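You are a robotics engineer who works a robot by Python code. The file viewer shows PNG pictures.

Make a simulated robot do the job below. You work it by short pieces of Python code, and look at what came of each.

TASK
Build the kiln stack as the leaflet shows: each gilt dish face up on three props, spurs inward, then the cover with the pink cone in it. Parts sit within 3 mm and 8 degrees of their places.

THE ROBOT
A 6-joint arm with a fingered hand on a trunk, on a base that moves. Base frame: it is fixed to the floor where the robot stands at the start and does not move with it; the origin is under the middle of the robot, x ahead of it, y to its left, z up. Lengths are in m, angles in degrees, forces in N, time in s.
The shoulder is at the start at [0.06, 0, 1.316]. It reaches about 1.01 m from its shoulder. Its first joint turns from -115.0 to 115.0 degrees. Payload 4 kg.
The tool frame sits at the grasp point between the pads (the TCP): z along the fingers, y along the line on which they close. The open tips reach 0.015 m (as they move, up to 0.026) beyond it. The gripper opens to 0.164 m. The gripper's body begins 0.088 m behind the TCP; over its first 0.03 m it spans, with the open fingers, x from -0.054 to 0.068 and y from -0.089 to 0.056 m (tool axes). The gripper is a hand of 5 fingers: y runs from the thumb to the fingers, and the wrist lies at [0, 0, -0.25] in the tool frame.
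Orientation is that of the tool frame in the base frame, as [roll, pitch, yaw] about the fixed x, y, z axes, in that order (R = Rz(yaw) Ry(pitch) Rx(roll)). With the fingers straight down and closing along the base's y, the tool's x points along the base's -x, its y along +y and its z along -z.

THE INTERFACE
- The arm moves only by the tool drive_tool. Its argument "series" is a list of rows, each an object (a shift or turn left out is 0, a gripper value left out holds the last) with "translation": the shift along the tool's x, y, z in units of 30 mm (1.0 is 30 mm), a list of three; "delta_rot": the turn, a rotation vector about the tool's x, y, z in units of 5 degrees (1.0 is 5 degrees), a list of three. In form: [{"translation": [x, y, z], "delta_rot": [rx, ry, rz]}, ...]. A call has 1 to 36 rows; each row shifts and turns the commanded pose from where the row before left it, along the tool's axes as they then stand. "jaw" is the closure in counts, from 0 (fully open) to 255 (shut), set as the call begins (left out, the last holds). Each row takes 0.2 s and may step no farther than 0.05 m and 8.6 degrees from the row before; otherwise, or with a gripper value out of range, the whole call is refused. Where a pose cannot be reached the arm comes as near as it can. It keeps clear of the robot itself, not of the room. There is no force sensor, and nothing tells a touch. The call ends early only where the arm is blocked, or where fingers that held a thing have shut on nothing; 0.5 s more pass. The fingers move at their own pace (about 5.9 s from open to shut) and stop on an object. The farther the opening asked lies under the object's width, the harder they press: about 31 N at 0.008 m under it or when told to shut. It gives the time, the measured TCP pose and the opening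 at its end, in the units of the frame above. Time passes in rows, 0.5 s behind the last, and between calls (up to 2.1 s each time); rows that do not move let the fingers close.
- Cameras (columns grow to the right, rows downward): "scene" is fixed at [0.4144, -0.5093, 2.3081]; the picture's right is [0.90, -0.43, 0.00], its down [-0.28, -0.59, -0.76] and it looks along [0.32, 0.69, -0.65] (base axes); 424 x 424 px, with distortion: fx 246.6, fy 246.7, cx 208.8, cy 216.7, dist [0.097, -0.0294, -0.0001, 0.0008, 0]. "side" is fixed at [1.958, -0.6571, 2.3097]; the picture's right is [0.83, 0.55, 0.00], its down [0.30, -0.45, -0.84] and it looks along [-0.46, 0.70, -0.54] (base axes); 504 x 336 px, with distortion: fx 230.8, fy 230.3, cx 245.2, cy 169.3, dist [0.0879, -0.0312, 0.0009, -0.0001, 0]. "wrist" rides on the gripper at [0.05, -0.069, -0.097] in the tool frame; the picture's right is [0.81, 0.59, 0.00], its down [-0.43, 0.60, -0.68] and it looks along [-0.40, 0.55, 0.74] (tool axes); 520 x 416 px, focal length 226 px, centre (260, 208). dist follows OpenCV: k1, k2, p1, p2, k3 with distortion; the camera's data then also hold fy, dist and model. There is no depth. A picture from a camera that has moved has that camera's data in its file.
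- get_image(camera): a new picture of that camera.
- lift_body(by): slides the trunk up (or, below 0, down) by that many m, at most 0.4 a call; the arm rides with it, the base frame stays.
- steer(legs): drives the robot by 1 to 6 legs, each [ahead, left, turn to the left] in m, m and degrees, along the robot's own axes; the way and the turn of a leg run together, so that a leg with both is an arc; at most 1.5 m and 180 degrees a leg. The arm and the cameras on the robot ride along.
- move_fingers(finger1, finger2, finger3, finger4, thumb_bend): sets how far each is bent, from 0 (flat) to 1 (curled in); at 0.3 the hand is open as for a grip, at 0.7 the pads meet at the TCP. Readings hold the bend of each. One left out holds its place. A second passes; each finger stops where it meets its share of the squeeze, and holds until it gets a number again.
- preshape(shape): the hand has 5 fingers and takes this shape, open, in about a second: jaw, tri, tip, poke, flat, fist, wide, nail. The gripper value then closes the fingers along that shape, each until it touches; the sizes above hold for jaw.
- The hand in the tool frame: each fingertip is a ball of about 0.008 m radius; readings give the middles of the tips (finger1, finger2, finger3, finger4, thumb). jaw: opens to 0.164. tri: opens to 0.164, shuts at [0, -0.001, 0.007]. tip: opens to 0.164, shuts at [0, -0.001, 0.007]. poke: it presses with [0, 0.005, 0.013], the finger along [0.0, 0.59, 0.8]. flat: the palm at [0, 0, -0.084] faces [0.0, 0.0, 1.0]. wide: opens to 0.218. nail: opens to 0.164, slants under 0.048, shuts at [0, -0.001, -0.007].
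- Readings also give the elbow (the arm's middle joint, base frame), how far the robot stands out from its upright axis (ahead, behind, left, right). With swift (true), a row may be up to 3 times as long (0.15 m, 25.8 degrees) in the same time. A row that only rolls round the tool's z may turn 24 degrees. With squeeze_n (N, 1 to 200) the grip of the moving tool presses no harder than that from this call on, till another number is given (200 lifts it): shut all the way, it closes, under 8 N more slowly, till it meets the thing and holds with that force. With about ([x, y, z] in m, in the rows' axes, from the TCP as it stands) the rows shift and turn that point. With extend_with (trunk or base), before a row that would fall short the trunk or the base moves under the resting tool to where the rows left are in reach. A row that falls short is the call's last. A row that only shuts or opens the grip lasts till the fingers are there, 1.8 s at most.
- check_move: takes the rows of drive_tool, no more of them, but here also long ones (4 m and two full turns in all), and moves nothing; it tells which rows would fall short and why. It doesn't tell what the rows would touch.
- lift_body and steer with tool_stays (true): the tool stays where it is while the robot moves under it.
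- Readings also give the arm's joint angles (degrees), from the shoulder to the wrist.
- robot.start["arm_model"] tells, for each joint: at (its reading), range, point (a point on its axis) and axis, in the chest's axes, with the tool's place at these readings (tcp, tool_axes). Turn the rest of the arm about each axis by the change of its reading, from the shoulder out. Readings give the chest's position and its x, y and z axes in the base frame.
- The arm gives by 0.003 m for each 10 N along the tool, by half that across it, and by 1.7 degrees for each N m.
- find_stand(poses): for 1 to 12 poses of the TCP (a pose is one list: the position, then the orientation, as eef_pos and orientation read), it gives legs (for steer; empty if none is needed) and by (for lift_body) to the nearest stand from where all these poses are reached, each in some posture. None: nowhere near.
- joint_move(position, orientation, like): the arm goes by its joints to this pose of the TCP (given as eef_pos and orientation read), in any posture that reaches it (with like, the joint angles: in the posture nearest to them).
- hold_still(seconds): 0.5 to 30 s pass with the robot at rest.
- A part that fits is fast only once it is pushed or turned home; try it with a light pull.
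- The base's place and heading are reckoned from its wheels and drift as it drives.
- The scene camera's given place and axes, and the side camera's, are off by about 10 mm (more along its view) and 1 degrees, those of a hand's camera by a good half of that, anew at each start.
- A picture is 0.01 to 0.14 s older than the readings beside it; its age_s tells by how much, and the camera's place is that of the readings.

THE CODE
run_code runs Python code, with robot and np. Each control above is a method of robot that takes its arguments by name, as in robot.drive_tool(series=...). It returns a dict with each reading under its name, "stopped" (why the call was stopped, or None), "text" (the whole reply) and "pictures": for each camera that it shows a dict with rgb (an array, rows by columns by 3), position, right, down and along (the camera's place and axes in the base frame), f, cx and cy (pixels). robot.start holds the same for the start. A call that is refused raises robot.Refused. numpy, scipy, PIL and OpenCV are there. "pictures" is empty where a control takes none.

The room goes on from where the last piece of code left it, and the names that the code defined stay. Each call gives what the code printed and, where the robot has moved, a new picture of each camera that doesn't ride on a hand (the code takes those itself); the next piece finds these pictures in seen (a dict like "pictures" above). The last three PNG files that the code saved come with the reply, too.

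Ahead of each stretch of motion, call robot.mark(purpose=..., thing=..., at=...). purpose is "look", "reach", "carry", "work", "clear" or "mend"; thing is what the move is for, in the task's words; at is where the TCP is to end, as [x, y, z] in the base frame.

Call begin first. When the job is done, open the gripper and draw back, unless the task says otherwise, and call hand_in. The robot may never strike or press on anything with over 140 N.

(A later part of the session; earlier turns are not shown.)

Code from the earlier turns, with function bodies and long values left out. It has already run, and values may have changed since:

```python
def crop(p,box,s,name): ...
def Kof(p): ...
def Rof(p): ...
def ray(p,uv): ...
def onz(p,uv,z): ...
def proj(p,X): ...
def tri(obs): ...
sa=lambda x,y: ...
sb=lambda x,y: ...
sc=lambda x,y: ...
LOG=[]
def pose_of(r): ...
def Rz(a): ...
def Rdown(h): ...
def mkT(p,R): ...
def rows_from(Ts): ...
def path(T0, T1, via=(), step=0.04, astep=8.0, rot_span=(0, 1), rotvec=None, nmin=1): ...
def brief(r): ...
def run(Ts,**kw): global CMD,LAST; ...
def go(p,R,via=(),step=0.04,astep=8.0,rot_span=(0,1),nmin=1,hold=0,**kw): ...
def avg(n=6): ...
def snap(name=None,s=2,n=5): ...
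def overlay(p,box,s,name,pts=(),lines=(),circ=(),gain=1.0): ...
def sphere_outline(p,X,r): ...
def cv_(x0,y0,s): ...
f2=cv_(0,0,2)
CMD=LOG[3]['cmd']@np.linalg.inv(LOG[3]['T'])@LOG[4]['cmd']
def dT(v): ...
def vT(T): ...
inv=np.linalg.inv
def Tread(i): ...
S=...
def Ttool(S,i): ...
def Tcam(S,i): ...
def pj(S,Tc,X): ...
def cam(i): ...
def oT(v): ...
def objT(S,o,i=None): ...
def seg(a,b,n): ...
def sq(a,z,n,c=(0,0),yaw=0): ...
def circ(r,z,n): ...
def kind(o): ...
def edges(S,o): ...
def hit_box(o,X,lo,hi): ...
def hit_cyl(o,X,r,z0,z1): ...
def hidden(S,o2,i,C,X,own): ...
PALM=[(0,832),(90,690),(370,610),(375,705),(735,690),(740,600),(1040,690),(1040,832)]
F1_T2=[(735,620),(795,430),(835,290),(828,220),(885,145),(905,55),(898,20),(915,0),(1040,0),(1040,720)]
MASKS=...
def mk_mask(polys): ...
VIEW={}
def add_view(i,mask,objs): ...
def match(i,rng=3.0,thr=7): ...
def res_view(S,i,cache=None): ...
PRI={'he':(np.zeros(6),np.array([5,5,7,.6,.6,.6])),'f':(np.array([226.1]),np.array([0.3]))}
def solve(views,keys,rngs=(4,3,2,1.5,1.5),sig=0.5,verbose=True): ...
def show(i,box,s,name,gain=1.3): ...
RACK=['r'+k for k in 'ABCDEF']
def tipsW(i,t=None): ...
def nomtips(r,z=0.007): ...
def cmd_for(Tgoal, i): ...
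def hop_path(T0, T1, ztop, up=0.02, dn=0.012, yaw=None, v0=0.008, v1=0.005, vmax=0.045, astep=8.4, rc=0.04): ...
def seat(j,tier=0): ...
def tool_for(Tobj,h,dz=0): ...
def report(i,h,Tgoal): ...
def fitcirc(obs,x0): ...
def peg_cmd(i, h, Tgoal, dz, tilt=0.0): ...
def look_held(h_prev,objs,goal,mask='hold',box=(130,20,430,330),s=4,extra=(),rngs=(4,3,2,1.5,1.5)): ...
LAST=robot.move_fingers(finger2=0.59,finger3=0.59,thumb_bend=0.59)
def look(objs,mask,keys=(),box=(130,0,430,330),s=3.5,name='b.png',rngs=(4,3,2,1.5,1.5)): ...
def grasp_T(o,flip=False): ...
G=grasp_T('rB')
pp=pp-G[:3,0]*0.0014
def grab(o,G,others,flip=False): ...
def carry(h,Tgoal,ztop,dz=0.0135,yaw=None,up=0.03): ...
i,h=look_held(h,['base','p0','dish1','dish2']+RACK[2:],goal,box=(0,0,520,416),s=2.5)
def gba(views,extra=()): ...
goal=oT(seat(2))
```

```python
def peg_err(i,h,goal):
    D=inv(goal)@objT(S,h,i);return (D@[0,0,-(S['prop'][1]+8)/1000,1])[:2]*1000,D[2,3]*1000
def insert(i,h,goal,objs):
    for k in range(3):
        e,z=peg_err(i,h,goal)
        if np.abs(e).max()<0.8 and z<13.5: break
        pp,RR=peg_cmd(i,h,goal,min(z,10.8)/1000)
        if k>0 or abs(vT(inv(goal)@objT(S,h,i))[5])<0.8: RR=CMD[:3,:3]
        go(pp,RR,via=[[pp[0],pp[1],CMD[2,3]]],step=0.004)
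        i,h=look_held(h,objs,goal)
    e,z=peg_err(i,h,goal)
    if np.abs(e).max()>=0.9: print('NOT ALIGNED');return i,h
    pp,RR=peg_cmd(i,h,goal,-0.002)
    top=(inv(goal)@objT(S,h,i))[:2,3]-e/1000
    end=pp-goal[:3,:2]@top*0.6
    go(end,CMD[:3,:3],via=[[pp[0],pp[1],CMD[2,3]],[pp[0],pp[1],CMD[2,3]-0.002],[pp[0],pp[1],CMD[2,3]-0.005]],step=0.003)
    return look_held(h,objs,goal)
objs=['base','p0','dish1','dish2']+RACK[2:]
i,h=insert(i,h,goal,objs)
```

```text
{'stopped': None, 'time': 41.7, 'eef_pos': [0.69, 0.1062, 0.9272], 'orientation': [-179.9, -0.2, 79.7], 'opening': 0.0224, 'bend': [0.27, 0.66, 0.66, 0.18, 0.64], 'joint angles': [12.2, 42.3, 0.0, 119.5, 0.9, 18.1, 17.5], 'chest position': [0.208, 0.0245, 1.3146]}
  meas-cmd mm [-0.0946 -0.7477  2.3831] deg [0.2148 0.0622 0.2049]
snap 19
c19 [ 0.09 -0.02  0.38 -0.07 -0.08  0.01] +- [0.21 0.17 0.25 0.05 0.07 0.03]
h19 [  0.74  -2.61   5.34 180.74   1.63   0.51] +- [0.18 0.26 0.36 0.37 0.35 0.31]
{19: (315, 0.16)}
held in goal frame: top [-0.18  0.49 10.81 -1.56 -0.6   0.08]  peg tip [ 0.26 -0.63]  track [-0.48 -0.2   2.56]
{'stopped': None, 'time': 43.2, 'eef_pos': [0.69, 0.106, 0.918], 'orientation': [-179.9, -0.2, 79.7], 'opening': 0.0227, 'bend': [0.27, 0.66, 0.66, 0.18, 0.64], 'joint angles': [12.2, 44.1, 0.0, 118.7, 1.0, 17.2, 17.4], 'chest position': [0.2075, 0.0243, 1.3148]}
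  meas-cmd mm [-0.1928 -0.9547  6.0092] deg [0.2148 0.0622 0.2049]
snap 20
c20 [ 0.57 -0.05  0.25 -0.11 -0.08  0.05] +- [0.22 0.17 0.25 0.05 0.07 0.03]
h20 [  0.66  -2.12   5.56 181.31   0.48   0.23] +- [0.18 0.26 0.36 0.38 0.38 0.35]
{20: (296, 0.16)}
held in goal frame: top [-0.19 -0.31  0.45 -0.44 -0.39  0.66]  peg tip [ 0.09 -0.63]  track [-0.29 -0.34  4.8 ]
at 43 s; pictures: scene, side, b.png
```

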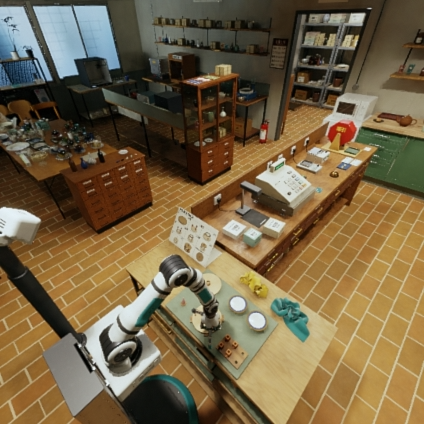

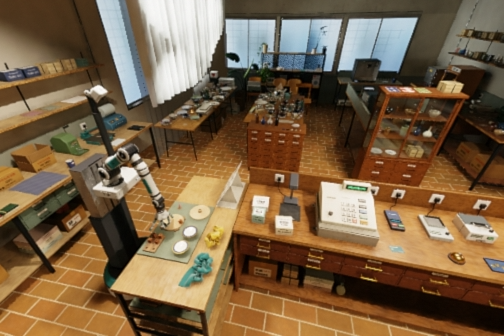

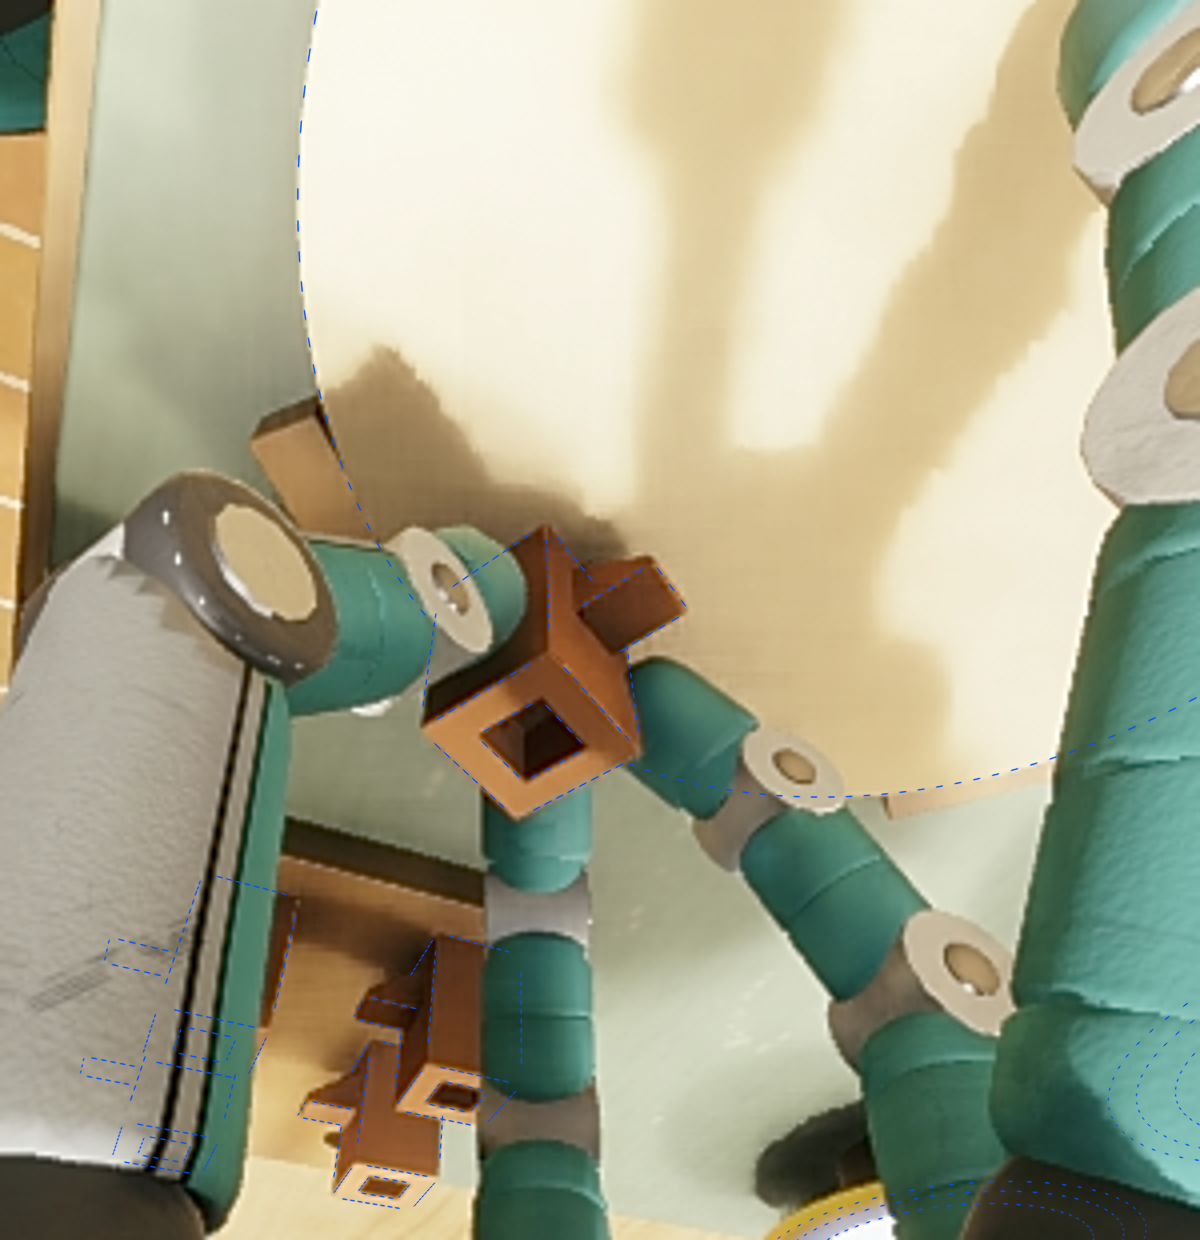

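```python
S['p2']=np.r_[seat(2),0,0]
def grasp_T(o,flip=False):
    v=S[o];R=Rdown(v[2]-180-(180 if flip else 0));return mkT(np.array([v[0],v[1],S['ztop'][0]-4.5])/1000+R[:,1]*0.0016-R[:,0]*0.0002,R)
def release(jaw=185):
    robot.mark(purpose='clear',thing='prop',at=CMD[:3,3].tolist())
    go(CMD[:3,3]+[0,0,0.002],CMD[:3,:3],jaw=jaw,hold=1)
def to_prop(o,flip,ztop,yaw=None):
    G=grasp_T(o,flip);robot.mark(purpose='reach',thing='prop',at=G[:3,3].tolist())
    Ts=hop_path(CMD,mkT(G[:3,3]-[0,0,0.001],G[:3,:3]),ztop,up=0.02,dn=0.022,rc=0.03,yaw=yaw,v0=0.014);print(len(Ts))
    t=robot.check_move(series=rows_from(Ts))['text'];assert t.startswith('every row'),t
    run(Ts);return G
def grab(o,G,others,flip=False):
    i=look([o]+others,'pre');e=vT(inv(G)@Ttool(S,i));print('tool in goal frame',e)
    assert np.linalg.norm(e[:3])<7
    pp,RR=cmd_for(G,i)
    if np.linalg.norm(e[:2])<0.7 and abs(e[2])<1.5: pp=CMD[:3,3]
    go(pp,CMD[:3,:3],jaw=255,squeeze_n=14,hold=3)
    h='h%d'%len(LOG);S[h]=np.array([0,-1.6,4.5,0 if flip else 180,0,0.])
    i=look([h]+others,'hold',[h],box=(170,100,400,310),s=5);print('tool in goal frame',vT(inv(G)@Ttool(S,i)))
    return i,h
release();assert LAST['opening']>0.038
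G=to_prop('rF',True,0.962)
i,h=grab('rF',G,['rC','rD','rE','dish2'],True)
```

```text
{'stopped': None, 'time': 44.0, 'eef_pos': [0.6896, 0.1063, 0.9178], 'orientation': [-179.9, -0.2, 79.7], 'opening': 0.0255, 'bend': [0.27, 0.65, 0.64, 0.18, 0.64], 'joint angles': [12.2, 44.0, 0.0, 118.9, 0.9, 17.1, 17.5], 'chest position': [0.208, 0.0245, 1.3145]}
  meas-cmd mm [-0.5928 -0.6547  3.8092] deg [0.2148 0.0622 0.2049]
Traceback (most recent call last):
  File "code33", line 22, in <module>
    release();assert LAST['opening']>0.038
                     ^^^^^^^^^^^^^^^^^^^^^
AssertionError
at 44 s; pictures: scene, side
```

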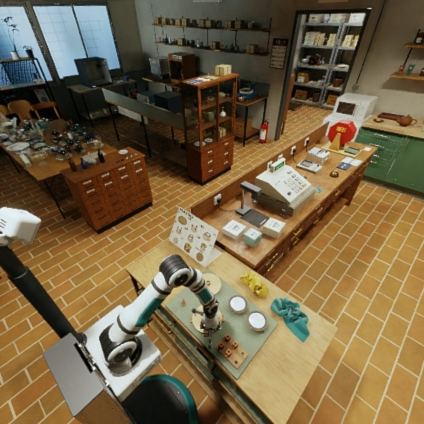

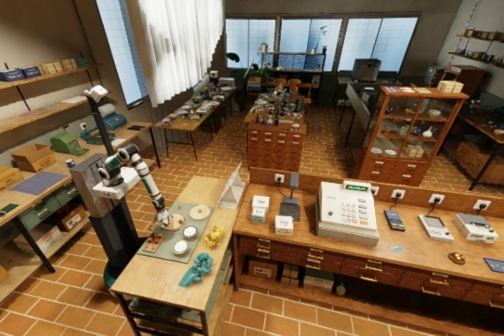

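```python
run([CMD,CMD]);assert LAST['opening']>0.036
def release(jaw=185,thing='prop'):
    robot.mark(purpose='clear',thing=thing,at=CMD[:3,3].tolist())
    go(CMD[:3,3]+[0,0,0.002],CMD[:3,:3],jaw=jaw,hold=4)
G=to_prop('rF',True,0.962)
i,h=grab('rF',G,['rC','rD','rE','dish2'],True)
```

```text
{'stopped': None, 'time': 44.8, 'eef_pos': [0.6887, 0.1063, 0.9144], 'orientation': [-179.9, -0.2, 79.7], 'opening': 0.0454, 'bend': [0.0, 0.59, 0.59, 0.0, 0.59], 'joint angles': [12.2, 44.1, 0.0, 118.9, 0.9, 17.0, 17.5], 'chest position': [0.208, 0.0245, 1.3146]}
  meas-cmd mm [-1.4928 -0.6547  0.4092] deg [0.2148 0.0622 0.2049]
14
{'stopped': None, 'time': 48.4, 'eef_pos': [0.6999, -0.0033, 0.9145], 'orientation': [-179.9, 0.0, 19.8], 'opening': 0.0454, 'bend': [0.0, 0.59, 0.59, 0.0, 0.59], 'joint angles': [26.6, 44.8, 0.0, 117.3, 0.3, 17.9, 63.6], 'chest position': [0.2094, 0.0243, 1.3149]}
  meas-cmd mm [ 0.1223 -0.88    1.2361] deg [ 0.0941  0.0339 -0.0725]
snap 21
c21 [ 0.42  1.89 -0.29  0.01  0.09  0.02] +- [0.03 0.07 0.09 0.07 0.08 0.05]
{21: (270, 0.18)}
tool in goal frame [ 0.4963  1.8913 -0.2961  0.1085  0.122   0.0979]
{'stopped': None, 'time': 49.7, 'eef_pos': [0.6983, -0.0009, 0.9159], 'orientation': [-179.9, 0.0, 19.8], 'opening': 0.0216, 'bend': [0.0, 0.64, 0.64, 0.0, 0.65], 'joint angles': [26.4, 44.6, 0.0, 117.5, 0.3, 17.8, 63.8], 'chest position': [0.2092, 0.0243, 1.3149]}
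  meas-cmd mm [-0.368  -0.09    2.9323] deg [ 0.0941  0.0339 -0.0725]
snap 22
c22 [0.44 1.47 0.15 0.02 0.14 0.06] +- [0.04 0.11 0.15 0.09 0.09 0.07]
h22 [-0.51 -1.56  4.41  0.45 -0.89 -0.38] +- [0.2  0.3  0.41 0.38 0.44 0.24]
{22: (227, 0.2)}
tool in goal frame [ 0.1995 -0.7039 -1.0708  0.0859  0.1363  0.1249]
at 50 s; pictures: scene, side, b.png
```

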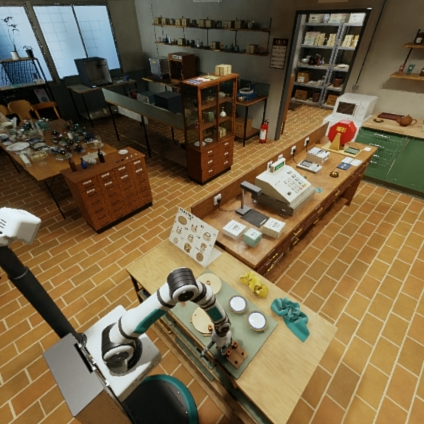

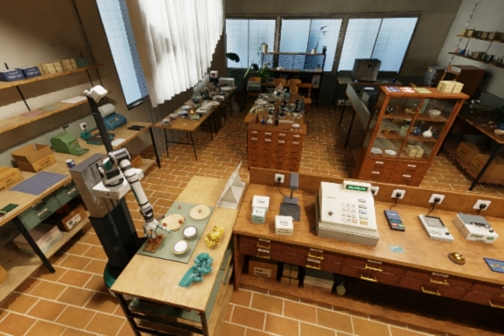

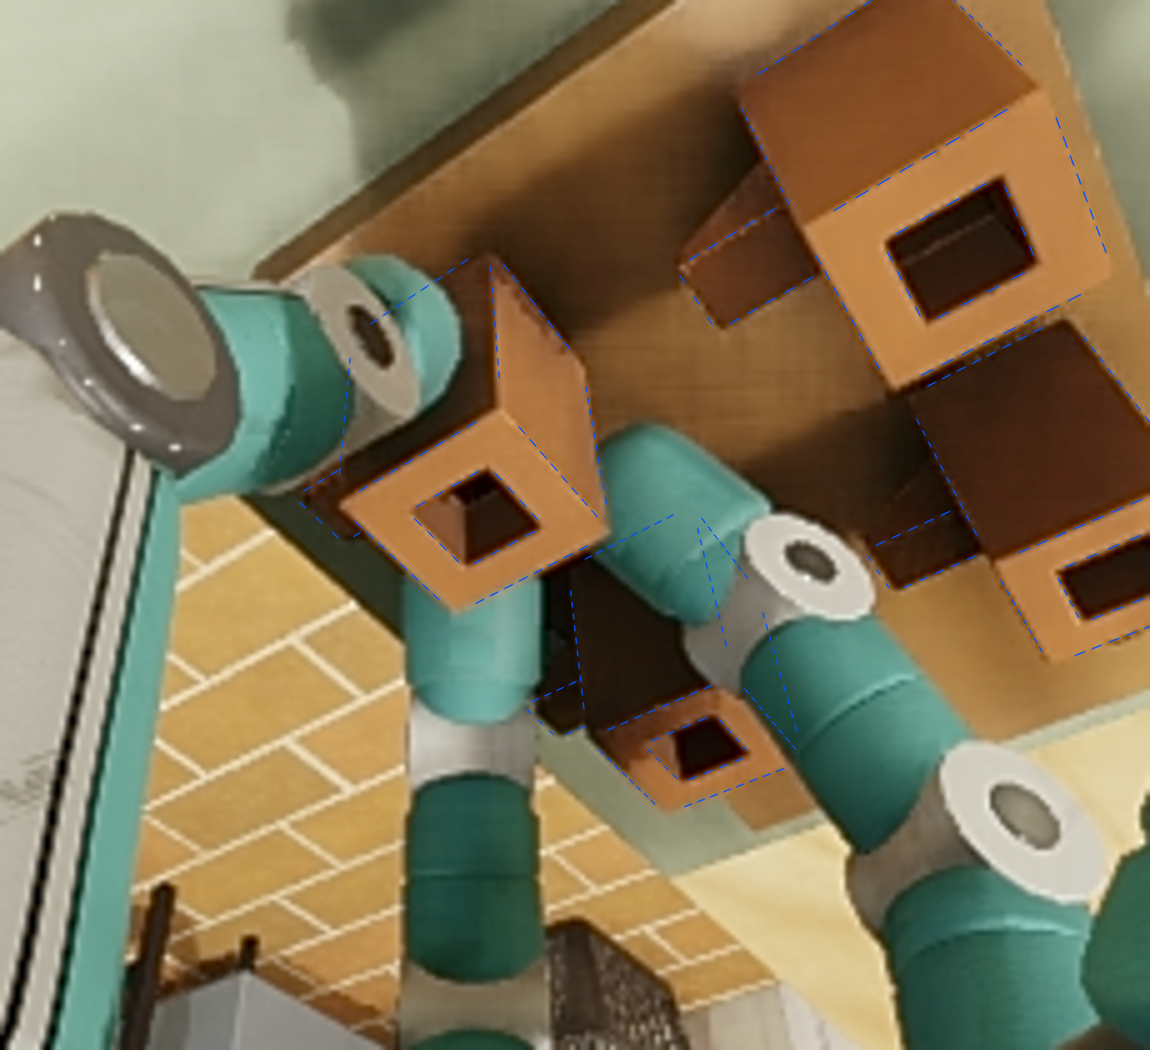

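```python
goal=oT(seat(1))
carry(h,goal,0.984,dz=0.012)
objs=['base','p0','p2','dish1','cover']
i,h=look_held(h,objs,goal,box=(0,0,520,416),s=2.5);print(tipsW(i))
```

```text
22
{'stopped': None, 'time': 54.8, 'eef_pos': [0.6435, 0.2256, 0.9303], 'orientation': [179.7, -0.3, 139.7], 'opening': 0.0229, 'bend': [0.27, 0.65, 0.65, 0.27, 0.65], 'joint angles': [-4.9, 41.0, 0.0, 121.6, 1.1, 17.1, -25.6], 'chest position': [0.2092, 0.0263, 1.316]}
  meas-cmd mm [-1.5945  0.466   0.8032] deg [ 0.4228  0.0354 -0.1739]
snap 23
c23 [ 0.41  0.48  0.59 -0.06 -0.1  -0.08] +- [0.07 0.09 0.12 0.03 0.06 0.04]
h23 [-1.07 -1.15  5.06  1.93 -1.02 -2.03] +- [0.23 0.32 0.45 0.37 0.4  0.28]
{23: (423, 0.15)}
held in goal frame: top [-2.65 -0.05 13.74 -0.77 -1.88  1.41]  peg tip [-1.29 -0.59]  track [-1.71  0.84  1.1 ]
[[0.5562 0.2626 0.9253]
 [0.6447 0.2448 0.9249]
 [0.6625 0.2306 0.9253]
 [0.6931 0.1459 0.9251]
 [0.6325 0.2123 0.9243]]
at 55 s; pictures: scene, side, b.png
```

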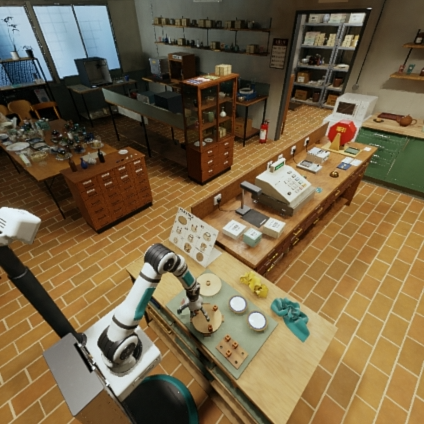

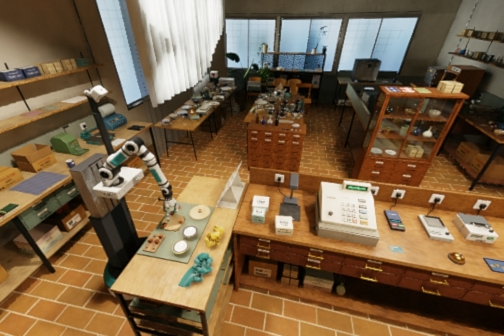

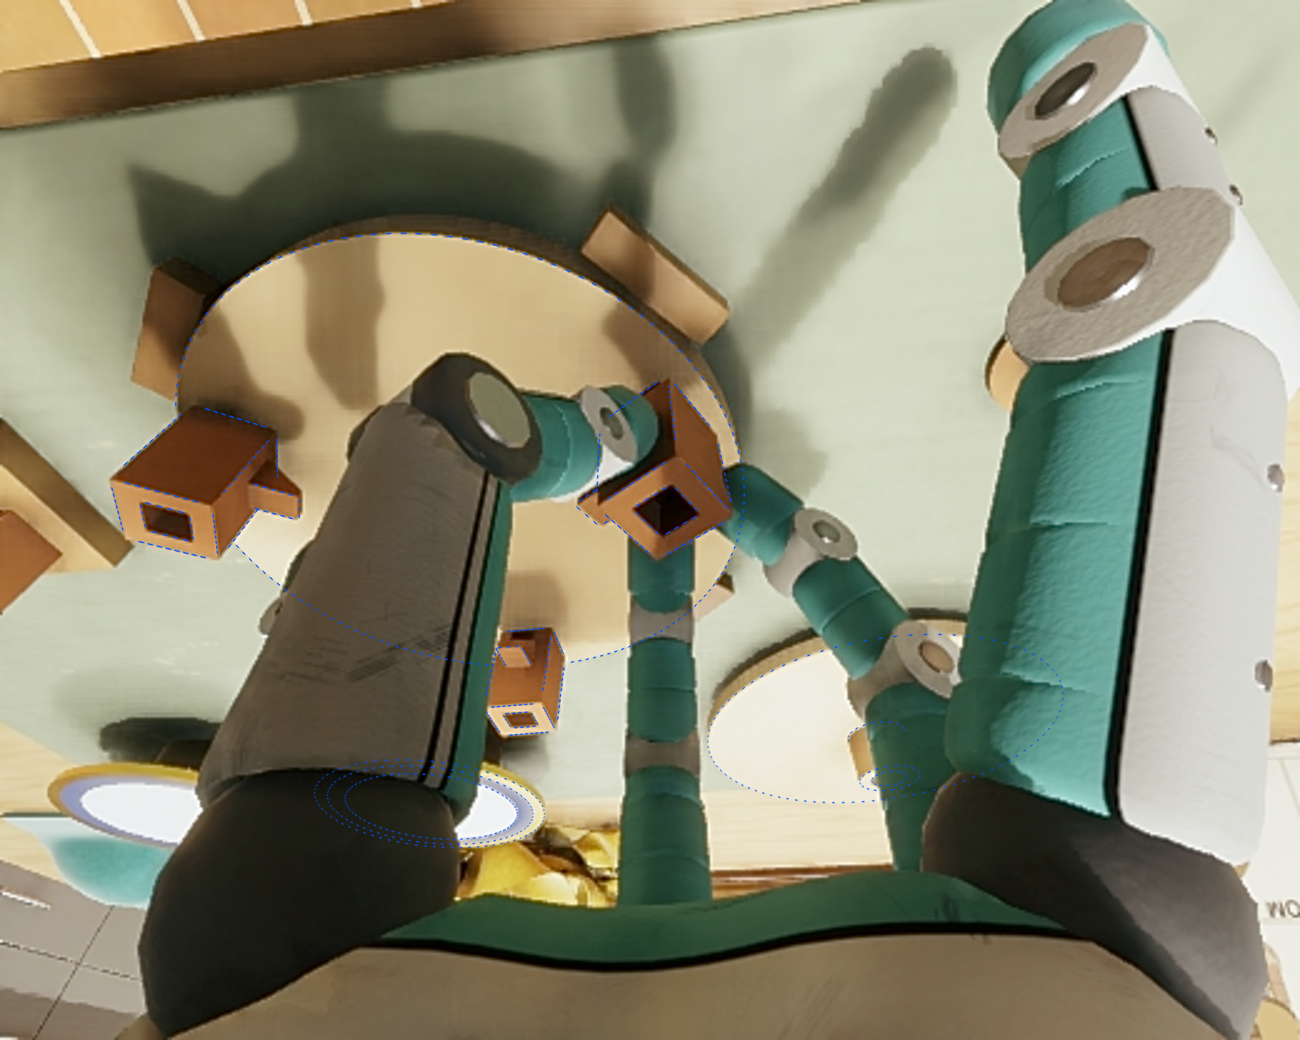

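```python
def pprior(j,tier=0): return (np.r_[seat(j,tier),0,0]+[0,0,.4*(tier+1),0,0,0],np.array([.5,.5,.3,3,.15,.15])*[1+.4*tier,1+.4*tier,1+tier,1,1,1])
PRI['p2']=pprior(2);PRI['p0']=pprior(0)
solve([14,15,i],['c%d'%i,h,'p2','p0'],rngs=(2,1.5,1.5));report(i,h,goal)
i,h=insert(i,h,goal,objs)
```

```text
c23 [ 0.44  0.51  0.41 -0.   -0.1  -0.09] +- [0.08 0.1  0.15 0.04 0.06 0.04]
h23 [-1.07 -1.16  5.06  1.93 -1.02 -2.03] +- [0.23 0.32 0.45 0.37 0.4  0.28]
p2 [687.48 106.67 922.22 440.79  -0.03   0.05] +- [0.23 0.18 0.2  0.38 0.13 0.14]
p0 [767.76 203.34 922.17 202.04  -0.09   0.04] +- [0.06 0.07 0.08 0.29 0.13 0.13]
{14: (297, 0.11), 15: (543, 0.18), 23: (422, 0.14)}
held in goal frame: top [-2.68 -0.02 13.93 -0.83 -1.89  1.41]  peg tip [-1.31 -0.6 ]  track [-1.71  0.89  1.27]
{'stopped': None, 'time': 55.5, 'eef_pos': [0.6448, 0.225, 0.9275], 'orientation': [179.8, 0.0, 138.3], 'opening': 0.0229, 'bend': [0.27, 0.65, 0.65, 0.27, 0.65], 'joint angles': [-4.8, 41.7, 0.0, 121.1, 0.7, 17.1, -24.1], 'chest position': [0.2093, 0.0263, 1.316]}
  meas-cmd mm [-1.7588  0.3299  1.1552] deg [ 0.1495 -0.1328 -0.1583]
snap 24
c24 [-1.43  0.14 -0.23  0.01 -0.01 -0.32] +- [0.07 0.09 0.12 0.03 0.05 0.04]
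h24 [-0.42 -1.    4.37  2.3   0.38 -1.21] +- [0.23 0.32 0.44 0.35 0.39 0.29]
{24: (440, 0.15)}
held in goal frame: top [ 0.79  1.06 10.05  0.46 -1.14  0.63]  peg tip [1.61 1.4 ]  track [-0.4   0.23  1.24]
{'stopped': None, 'time': 56.1, 'eef_pos': [0.6429, 0.2261, 0.9282], 'orientation': [179.8, 0.0, 138.3], 'opening': 0.0229, 'bend': [0.27, 0.65, 0.65, 0.27, 0.65], 'joint angles': [-4.9, 41.5, 0.0, 121.5, 0.7, 16.9, -23.9], 'chest position': [0.2092, 0.0263, 1.316]}
  meas-cmd mm [-1.5718  1.4948  1.8643] deg [ 0.1495 -0.1328 -0.1583]
snap 25
c25 [-1.41 -0.47  0.04  0.08  0.   -0.06] +- [0.07 0.09 0.12 0.03 0.05 0.04]
h25 [-0.41 -0.99  4.37  2.27  0.39 -1.21] +- [0.22 0.3  0.42 0.35 0.34 0.29]
{25: (441, 0.14)}
held in goal frame: top [-0.65 -1.05 10.52  0.4  -1.17  0.39]  peg tip [ 0.19 -0.76]  track [-0.78 -0.42  1.73]
{'stopped': None, 'time': 57.4, 'eef_pos': [0.6454, 0.2244, 0.9175], 'orientation': [179.8, 0.0, 138.3], 'opening': 0.0229, 'bend': [0.27, 0.65, 0.65, 0.27, 0.65], 'joint angles': [-4.9, 43.2, 0.0, 120.6, 0.7, 16.0, -23.9], 'chest position': [0.209, 0.0262, 1.3161]}
  meas-cmd mm [ 0.0424 -0.7096  3.6983] deg [ 0.1495 -0.1328 -0.1583]
snap 26
c26 [ 0.6   0.3  -0.34  0.08 -0.01 -0.09] +- [0.07 0.08 0.11 0.03 0.05 0.04]
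h26 [ 0.03 -0.76  4.17  2.46 -0.34  0.12] +- [0.22 0.31 0.42 0.35 0.39 0.28]
{26: (430, 0.14)}
held in goal frame: top [-0.27  0.38 -0.08 -0.26  0.18  0.56]  peg tip [-0.4   0.19]  track [-0.95  0.06  3.85]
at 57 s; pictures: scene, side, b.png
```

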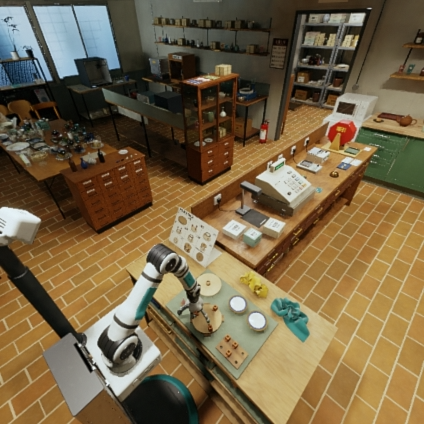

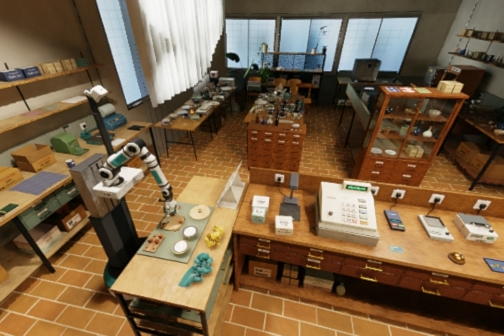

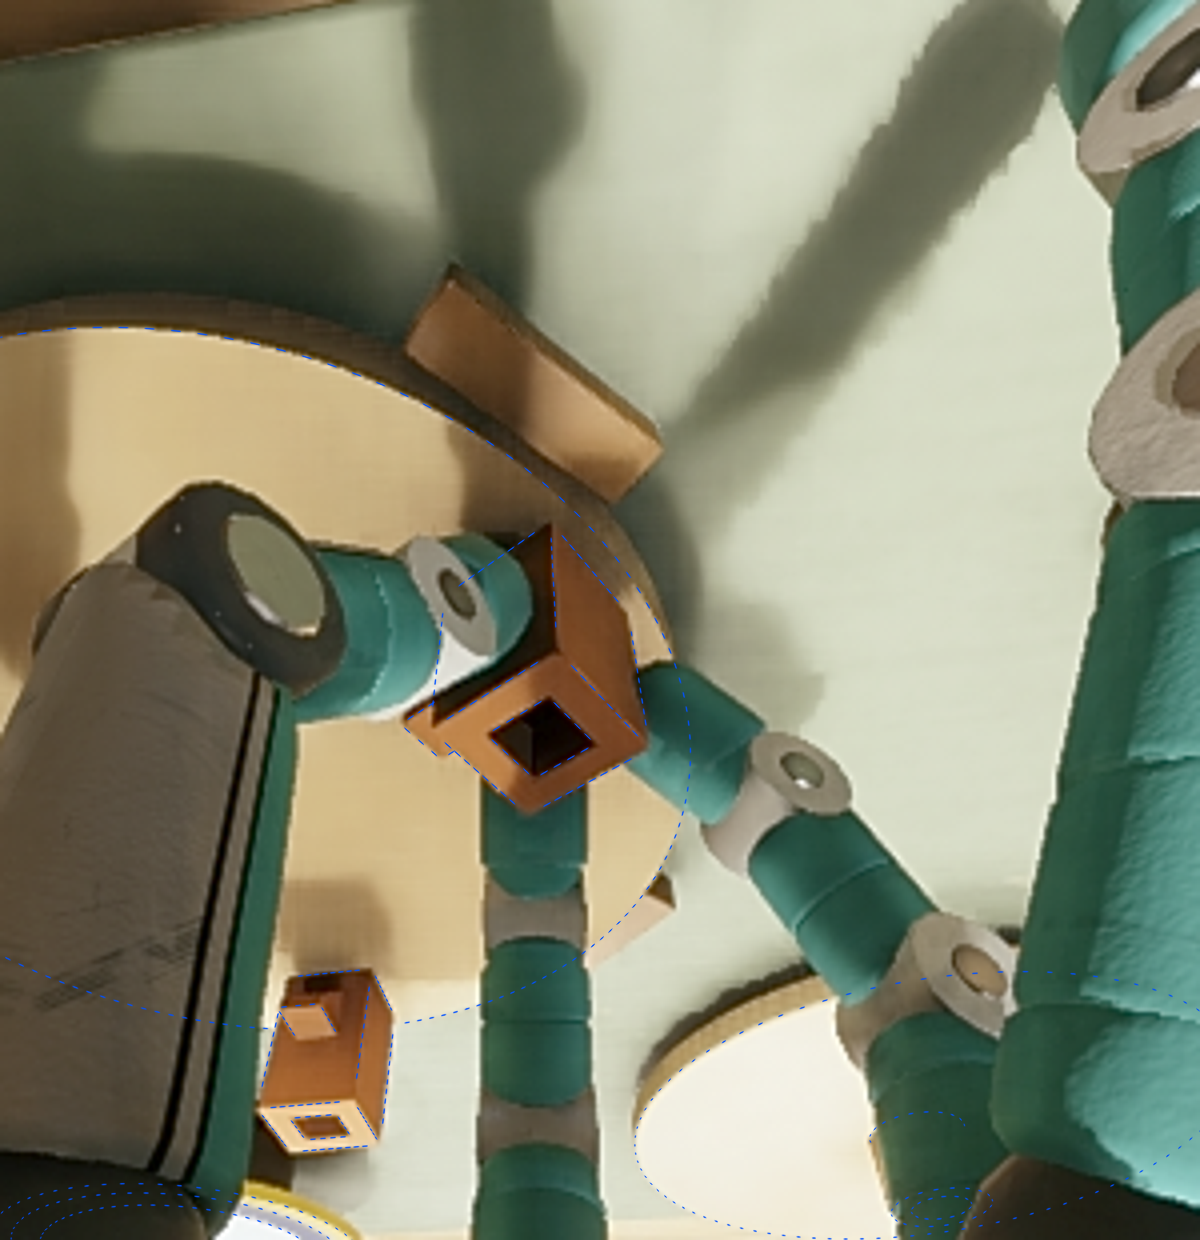

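```python
S['p1']=np.r_[seat(1),0,0];PRI['p1']=pprior(1)
release(jaw=36);assert LAST['opening']>0.034
def dish_T(o): return mkT((S[o][:3]+[0,0,4.0])/1000,Rdown(S['base'][3]-90))
G=dish_T('dish1');robot.mark(purpose='reach',thing='gilt dish',at=G[:3,3].tolist())
Ts=hop_path(CMD,mkT(G[:3,3]+[0,0,0.036],G[:3,:3]),0.968,up=0.02,dn=0.003,v0=0.014,v1=0.01,vmax=0.035)
run(Ts)
print(LAST['fingertips'])
snap('a.png')
```

```text
{'stopped': None, 'time': 58.8, 'eef_pos': [0.6455, 0.2265, 0.9179], 'orientation': [179.8, 0.0, 138.3], 'opening': 0.0635, 'bend': [0.08, 0.55, 0.55, 0.11, 0.55], 'joint angles': [-5.0, 43.1, 0.0, 120.6, 0.7, 16.2, -23.9], 'chest position': [0.2092, 0.0263, 1.316]}
  meas-cmd mm [0.1424 1.3904 2.0983] deg [ 0.1495 -0.1328 -0.1583]
{'stopped': None, 'time': 61.8, 'eef_pos': [0.9037, 0.1642, 0.9481], 'orientation': [180.0, -0.1, 110.3], 'opening': 0.1391, 'bend': [0.0, 0.36, 0.36, 0.0, 0.36], 'joint angles': [9.7, 61.5, 0.0, 71.9, 0.2, 46.5, -9.7], 'chest position': [0.21, 0.0242, 1.3148]}
  meas-cmd mm [-2.2226 -2.1492  0.8236] deg [ 0.0938  0.0347 -0.0253]
[[0.1104, -0.0359, -0.0093], [0.0463, 0.063, 0.007], [-0.0462, 0.0627, 0.0072], [-0.1121, -0.0351, -0.0106], [0.0006, -0.0778, 0.0076]]
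snap 27
at 62 s; pictures: scene, side, a.png
```

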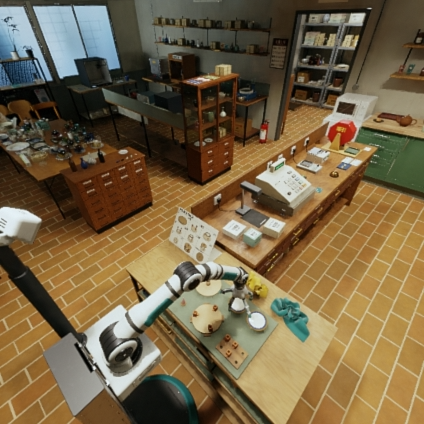

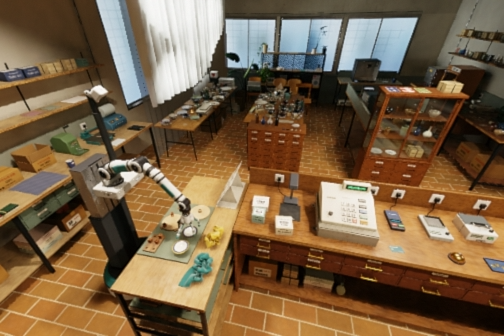

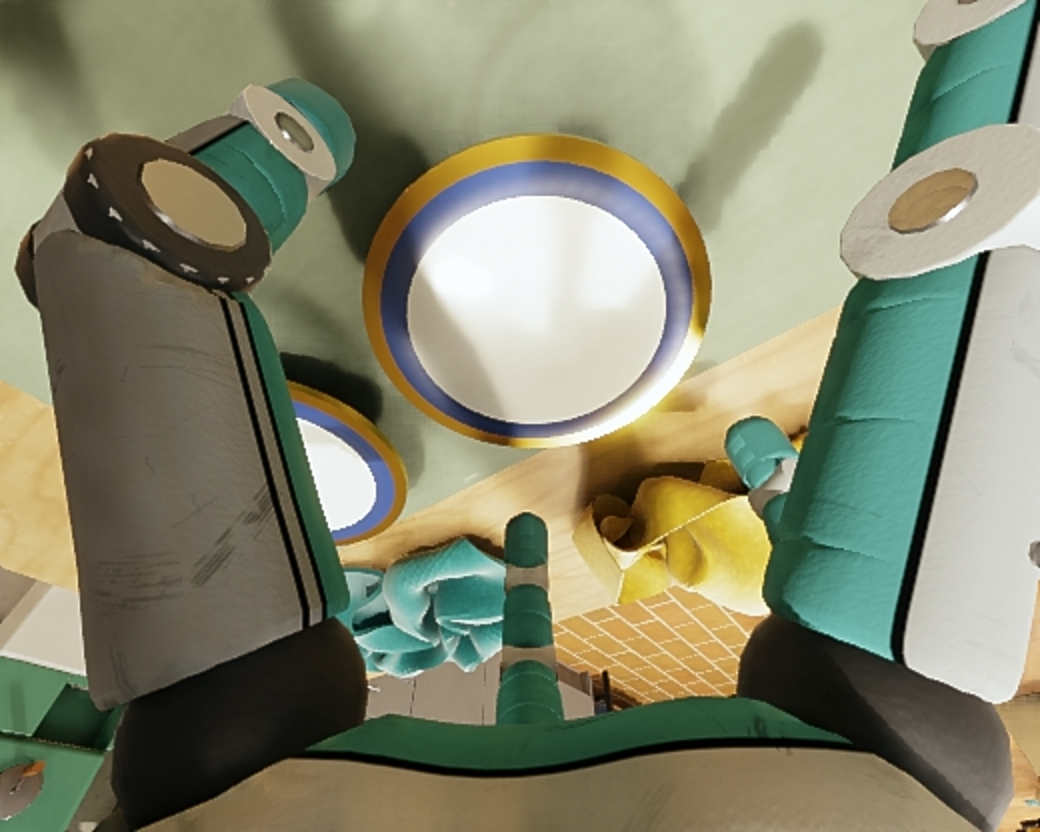

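```python
MASKS['dpre']=[PALM,F1_T2,[(70,720),(5,260),(80,125),(170,128),(290,68),(362,120),(350,190),(312,215),(262,300),(355,590),(380,720)],[(488,730),(497,505),(556,505),(572,730)],[(716,430),(750,408),(800,440),(770,540)]]
i=27;add_view(i,'dpre',['dish1','dish2']);solve([i],['c27'])
print('tool in goal frame',vT(inv(G)@Ttool(S,i)))
show(i,(130,50,380,290),5,'b.png',gain=1)
# rim thickness from the low views
def rimshow(v,o,box,s,name,ds=(0,3,6)):
    c=cam(v);L=[proj(c,(circ(60,-d,200)[:,:3]+S[o][:3])/1000) for d in ds];overlay(LOG[v],box,s,name,[],L)
rimshow(6,'dish1',(178,308,258,368),14,'a.png')
crop(LOG[6],(178,298,258,368),14,'c.png')
print(onz(cam(27),f2(580,520),0.88),onz(cam(27),f2(700,465),0.88))
```

```text
c27 [-0.28  0.24  0.42  0.02 -0.11  0.24] +- [0.07 0.08 0.1  0.09 0.07 0.05]
{27: (280, 0.16)}
tool in goal frame [ -0.6724  -2.78   -36.7206   0.0446  -0.044    0.3191]
[1.0626 0.1552 0.88  ] [1.0294 0.2284 0.88  ]
at 62 s; pictures: b.png, a.png, c.png
```

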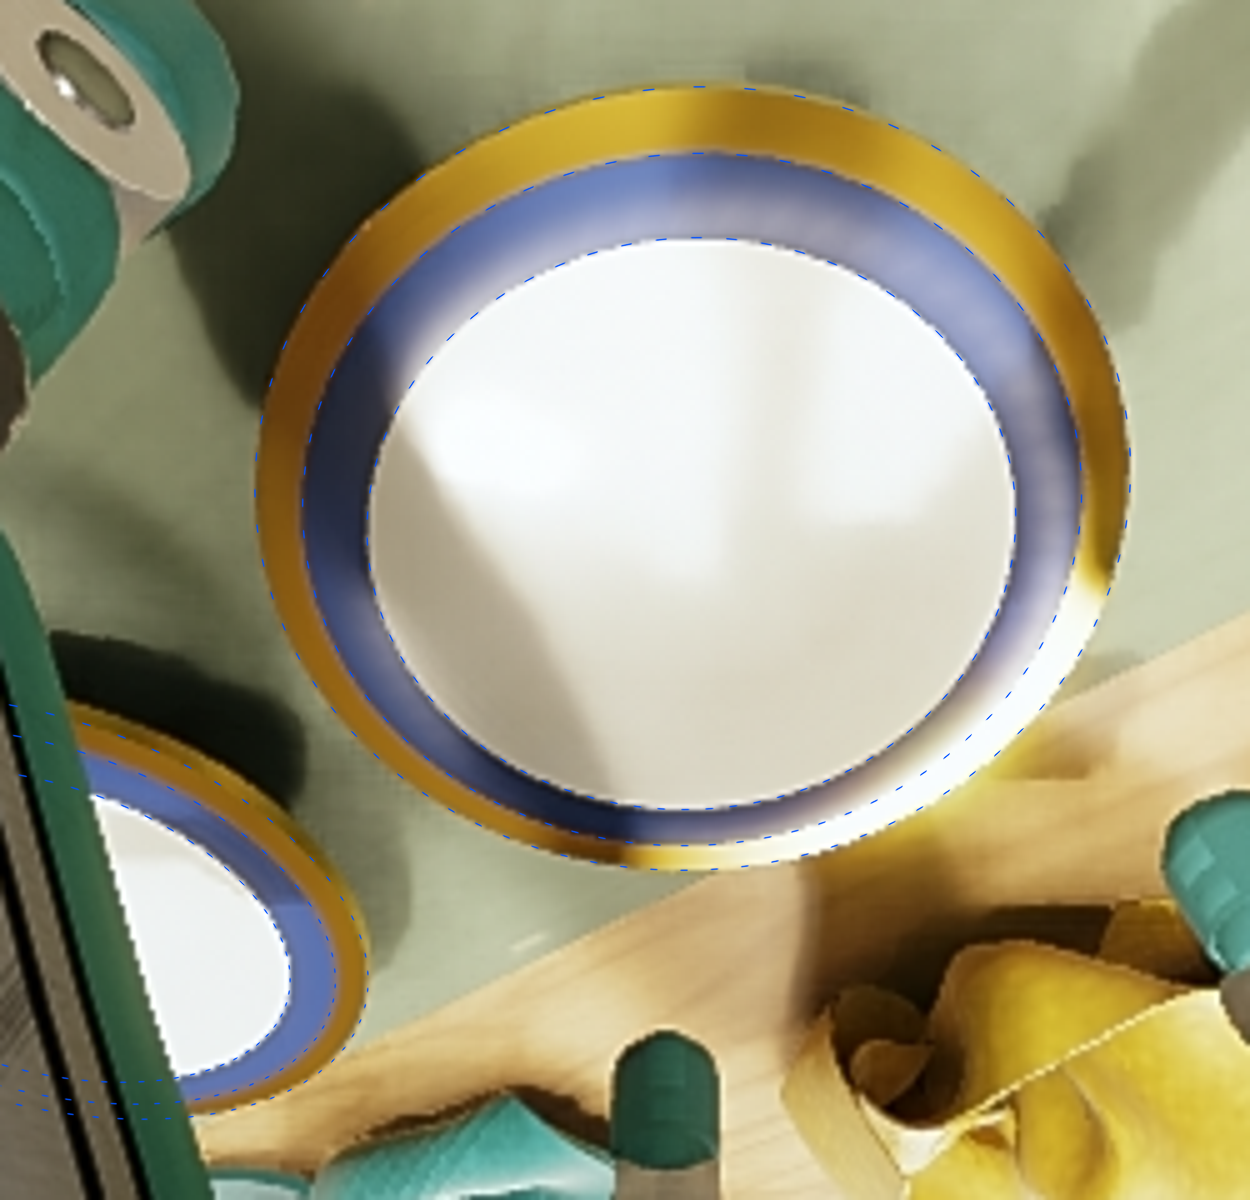

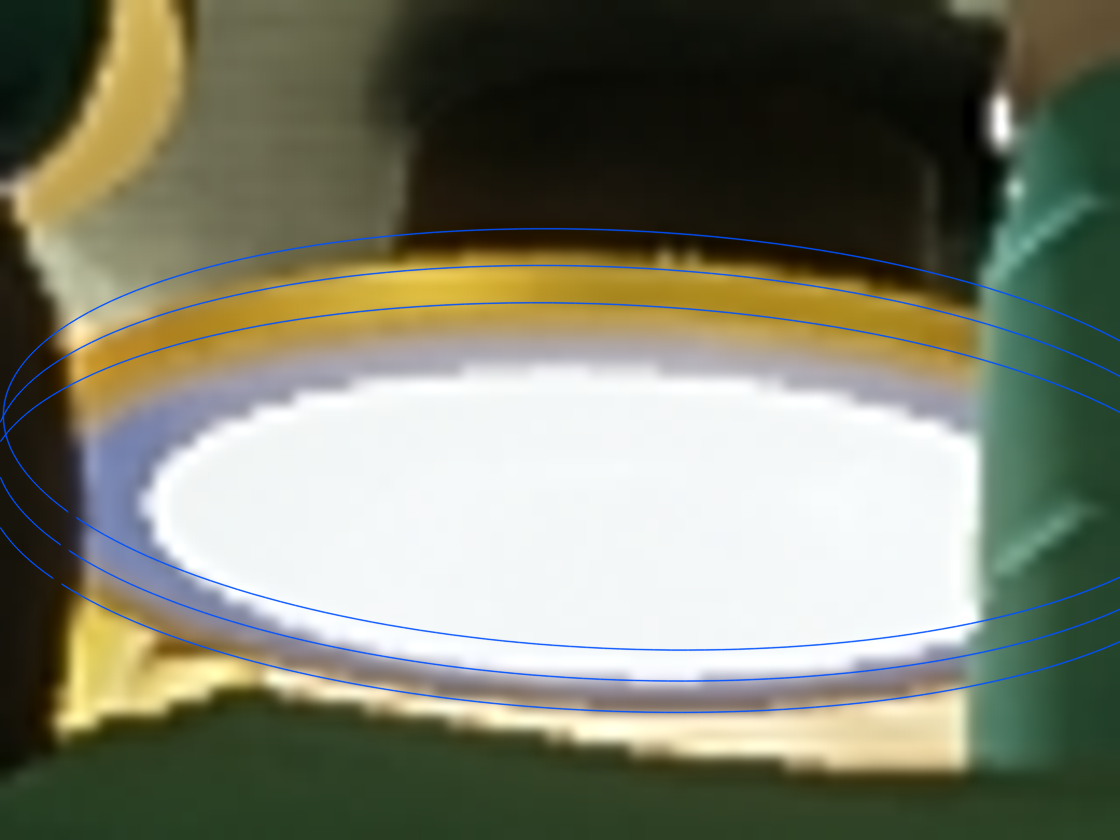

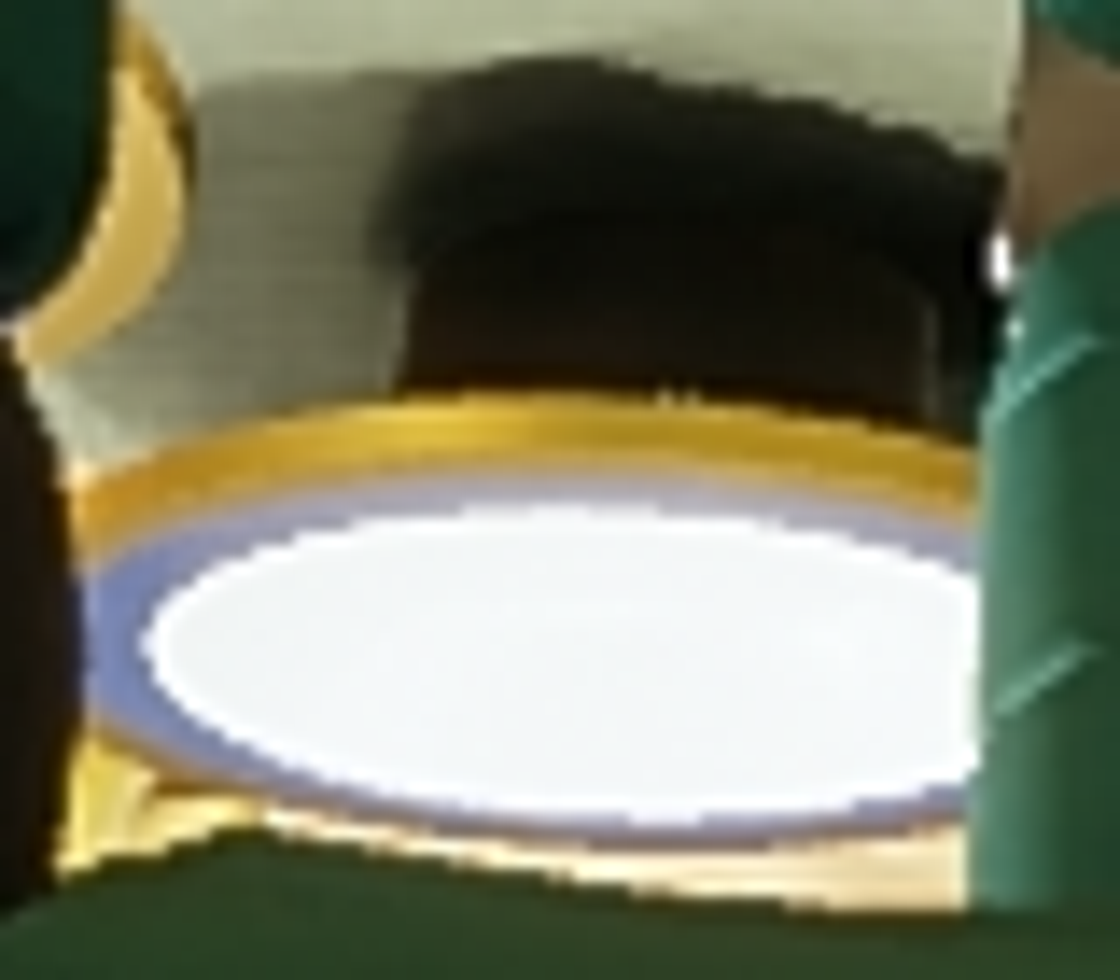

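```python
pp,RR=cmd_for(G,i)
go(pp,CMD[:3,:3],via=[[pp[0],pp[1],CMD[2,3]-0.004]],step=0.012)
i=look(['dish1','dish2'],'dpre');e=vT(inv(G)@Ttool(S,i));print('tool in goal frame',e);print(tipsW(i))
assert np.linalg.norm(e[:3])<4
pp,RR=cmd_for(G,i)
if np.linalg.norm(e[:2])<1 and abs(e[2])<0.8: pp=CMD[:3,3]
go(pp,CMD[:3,:3],jaw=255,squeeze_n=10,hold=3);print(LAST['fingertips'])
S['Hdish0']=np.array([0,0,-4,0,0,0.]);PRI['Hdish0']=(S['Hdish0'].copy(),np.array([10,10,10,.01,5,5]))
MASKS['dhold']=[PALM,F1_T2,[(70,720),(5,260),(95,135),(200,135),(325,110),(392,160),(380,230),(330,255),(280,320),(358,590),(380,720)],[(488,730),(497,490),(556,490),(572,730)],[(690,430),(725,400),(800,440),(770,560)]]
i=look(['Hdish0','dish2'],'dhold',['Hdish0'],box=(60,20,430,330),s=3.5);print(objT(S,'Hdish0',i)[:3,3],S['dish1'])
```

```text
{'stopped': None, 'time': 63.2, 'eef_pos': [0.907, 0.1681, 0.9124], 'orientation': [-179.9, 0.0, 110.4], 'opening': 0.1391, 'bend': [0.0, 0.36, 0.36, 0.0, 0.36], 'joint angles': [9.5, 66.4, 0.0, 68.4, 0.0, 45.3, -9.5], 'chest position': [0.2101, 0.0244, 1.3148]}
  meas-cmd mm [-1.296   0.1546  1.8442] deg [-0.0348  0.0938  0.0747]
snap 28
c28 [-0.27 -0.45  0.89 -0.   -0.13  0.09] +- [0.04 0.04 0.07 0.08 0.07 0.06]
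{28: (227, 0.18)}
tool in goal frame [ 1.2803  1.3241 -0.5356  0.1386 -0.139   0.0648]
[[0.8348 0.2592 0.9209]
 [0.9498 0.2332 0.9045]
 [0.9815 0.1464 0.9046]
 [0.9126 0.0507 0.9228]
 [0.8335 0.1416 0.9044]]
{'stopped': None, 'time': 64.5, 'eef_pos': [0.906, 0.165, 0.9103], 'orientation': [-179.9, 0.0, 110.4], 'opening': 0.1175, 'bend': [0.0, 0.42, 0.42, 0.0, 0.4], 'joint angles': [9.6, 66.3, 0.0, 68.7, 0.0, 44.9, -9.7], 'chest position': [0.2101, 0.0244, 1.3148]}
  meas-cmd mm [-1.4991 -1.2849  0.2798] deg [-0.0348  0.0938  0.0747]
[[0.1104, -0.0359, -0.0093], [0.0386, 0.0525, 0.0058], [-0.0385, 0.0512, 0.0059], [-0.1121, -0.0351, -0.0106], [0.0002, -0.0686, 0.0072]]
snap 29
c29 [ 0.05 -0.26 -0.13 -0.01 -0.01  0.01] +- [0.64 0.51 0.49 0.13 0.12 0.12]
Hdish0 [-0.   -0.72 -3.72 -0.    0.07  0.11] +- [0.04 0.04 0.08 0.01 0.1  0.1 ]
{29: (219, 0.18)}
[0.9054 0.165  0.9077] [905.9226 166.3492 907.2764]
at 64 s; pictures: scene, side, b.png
```

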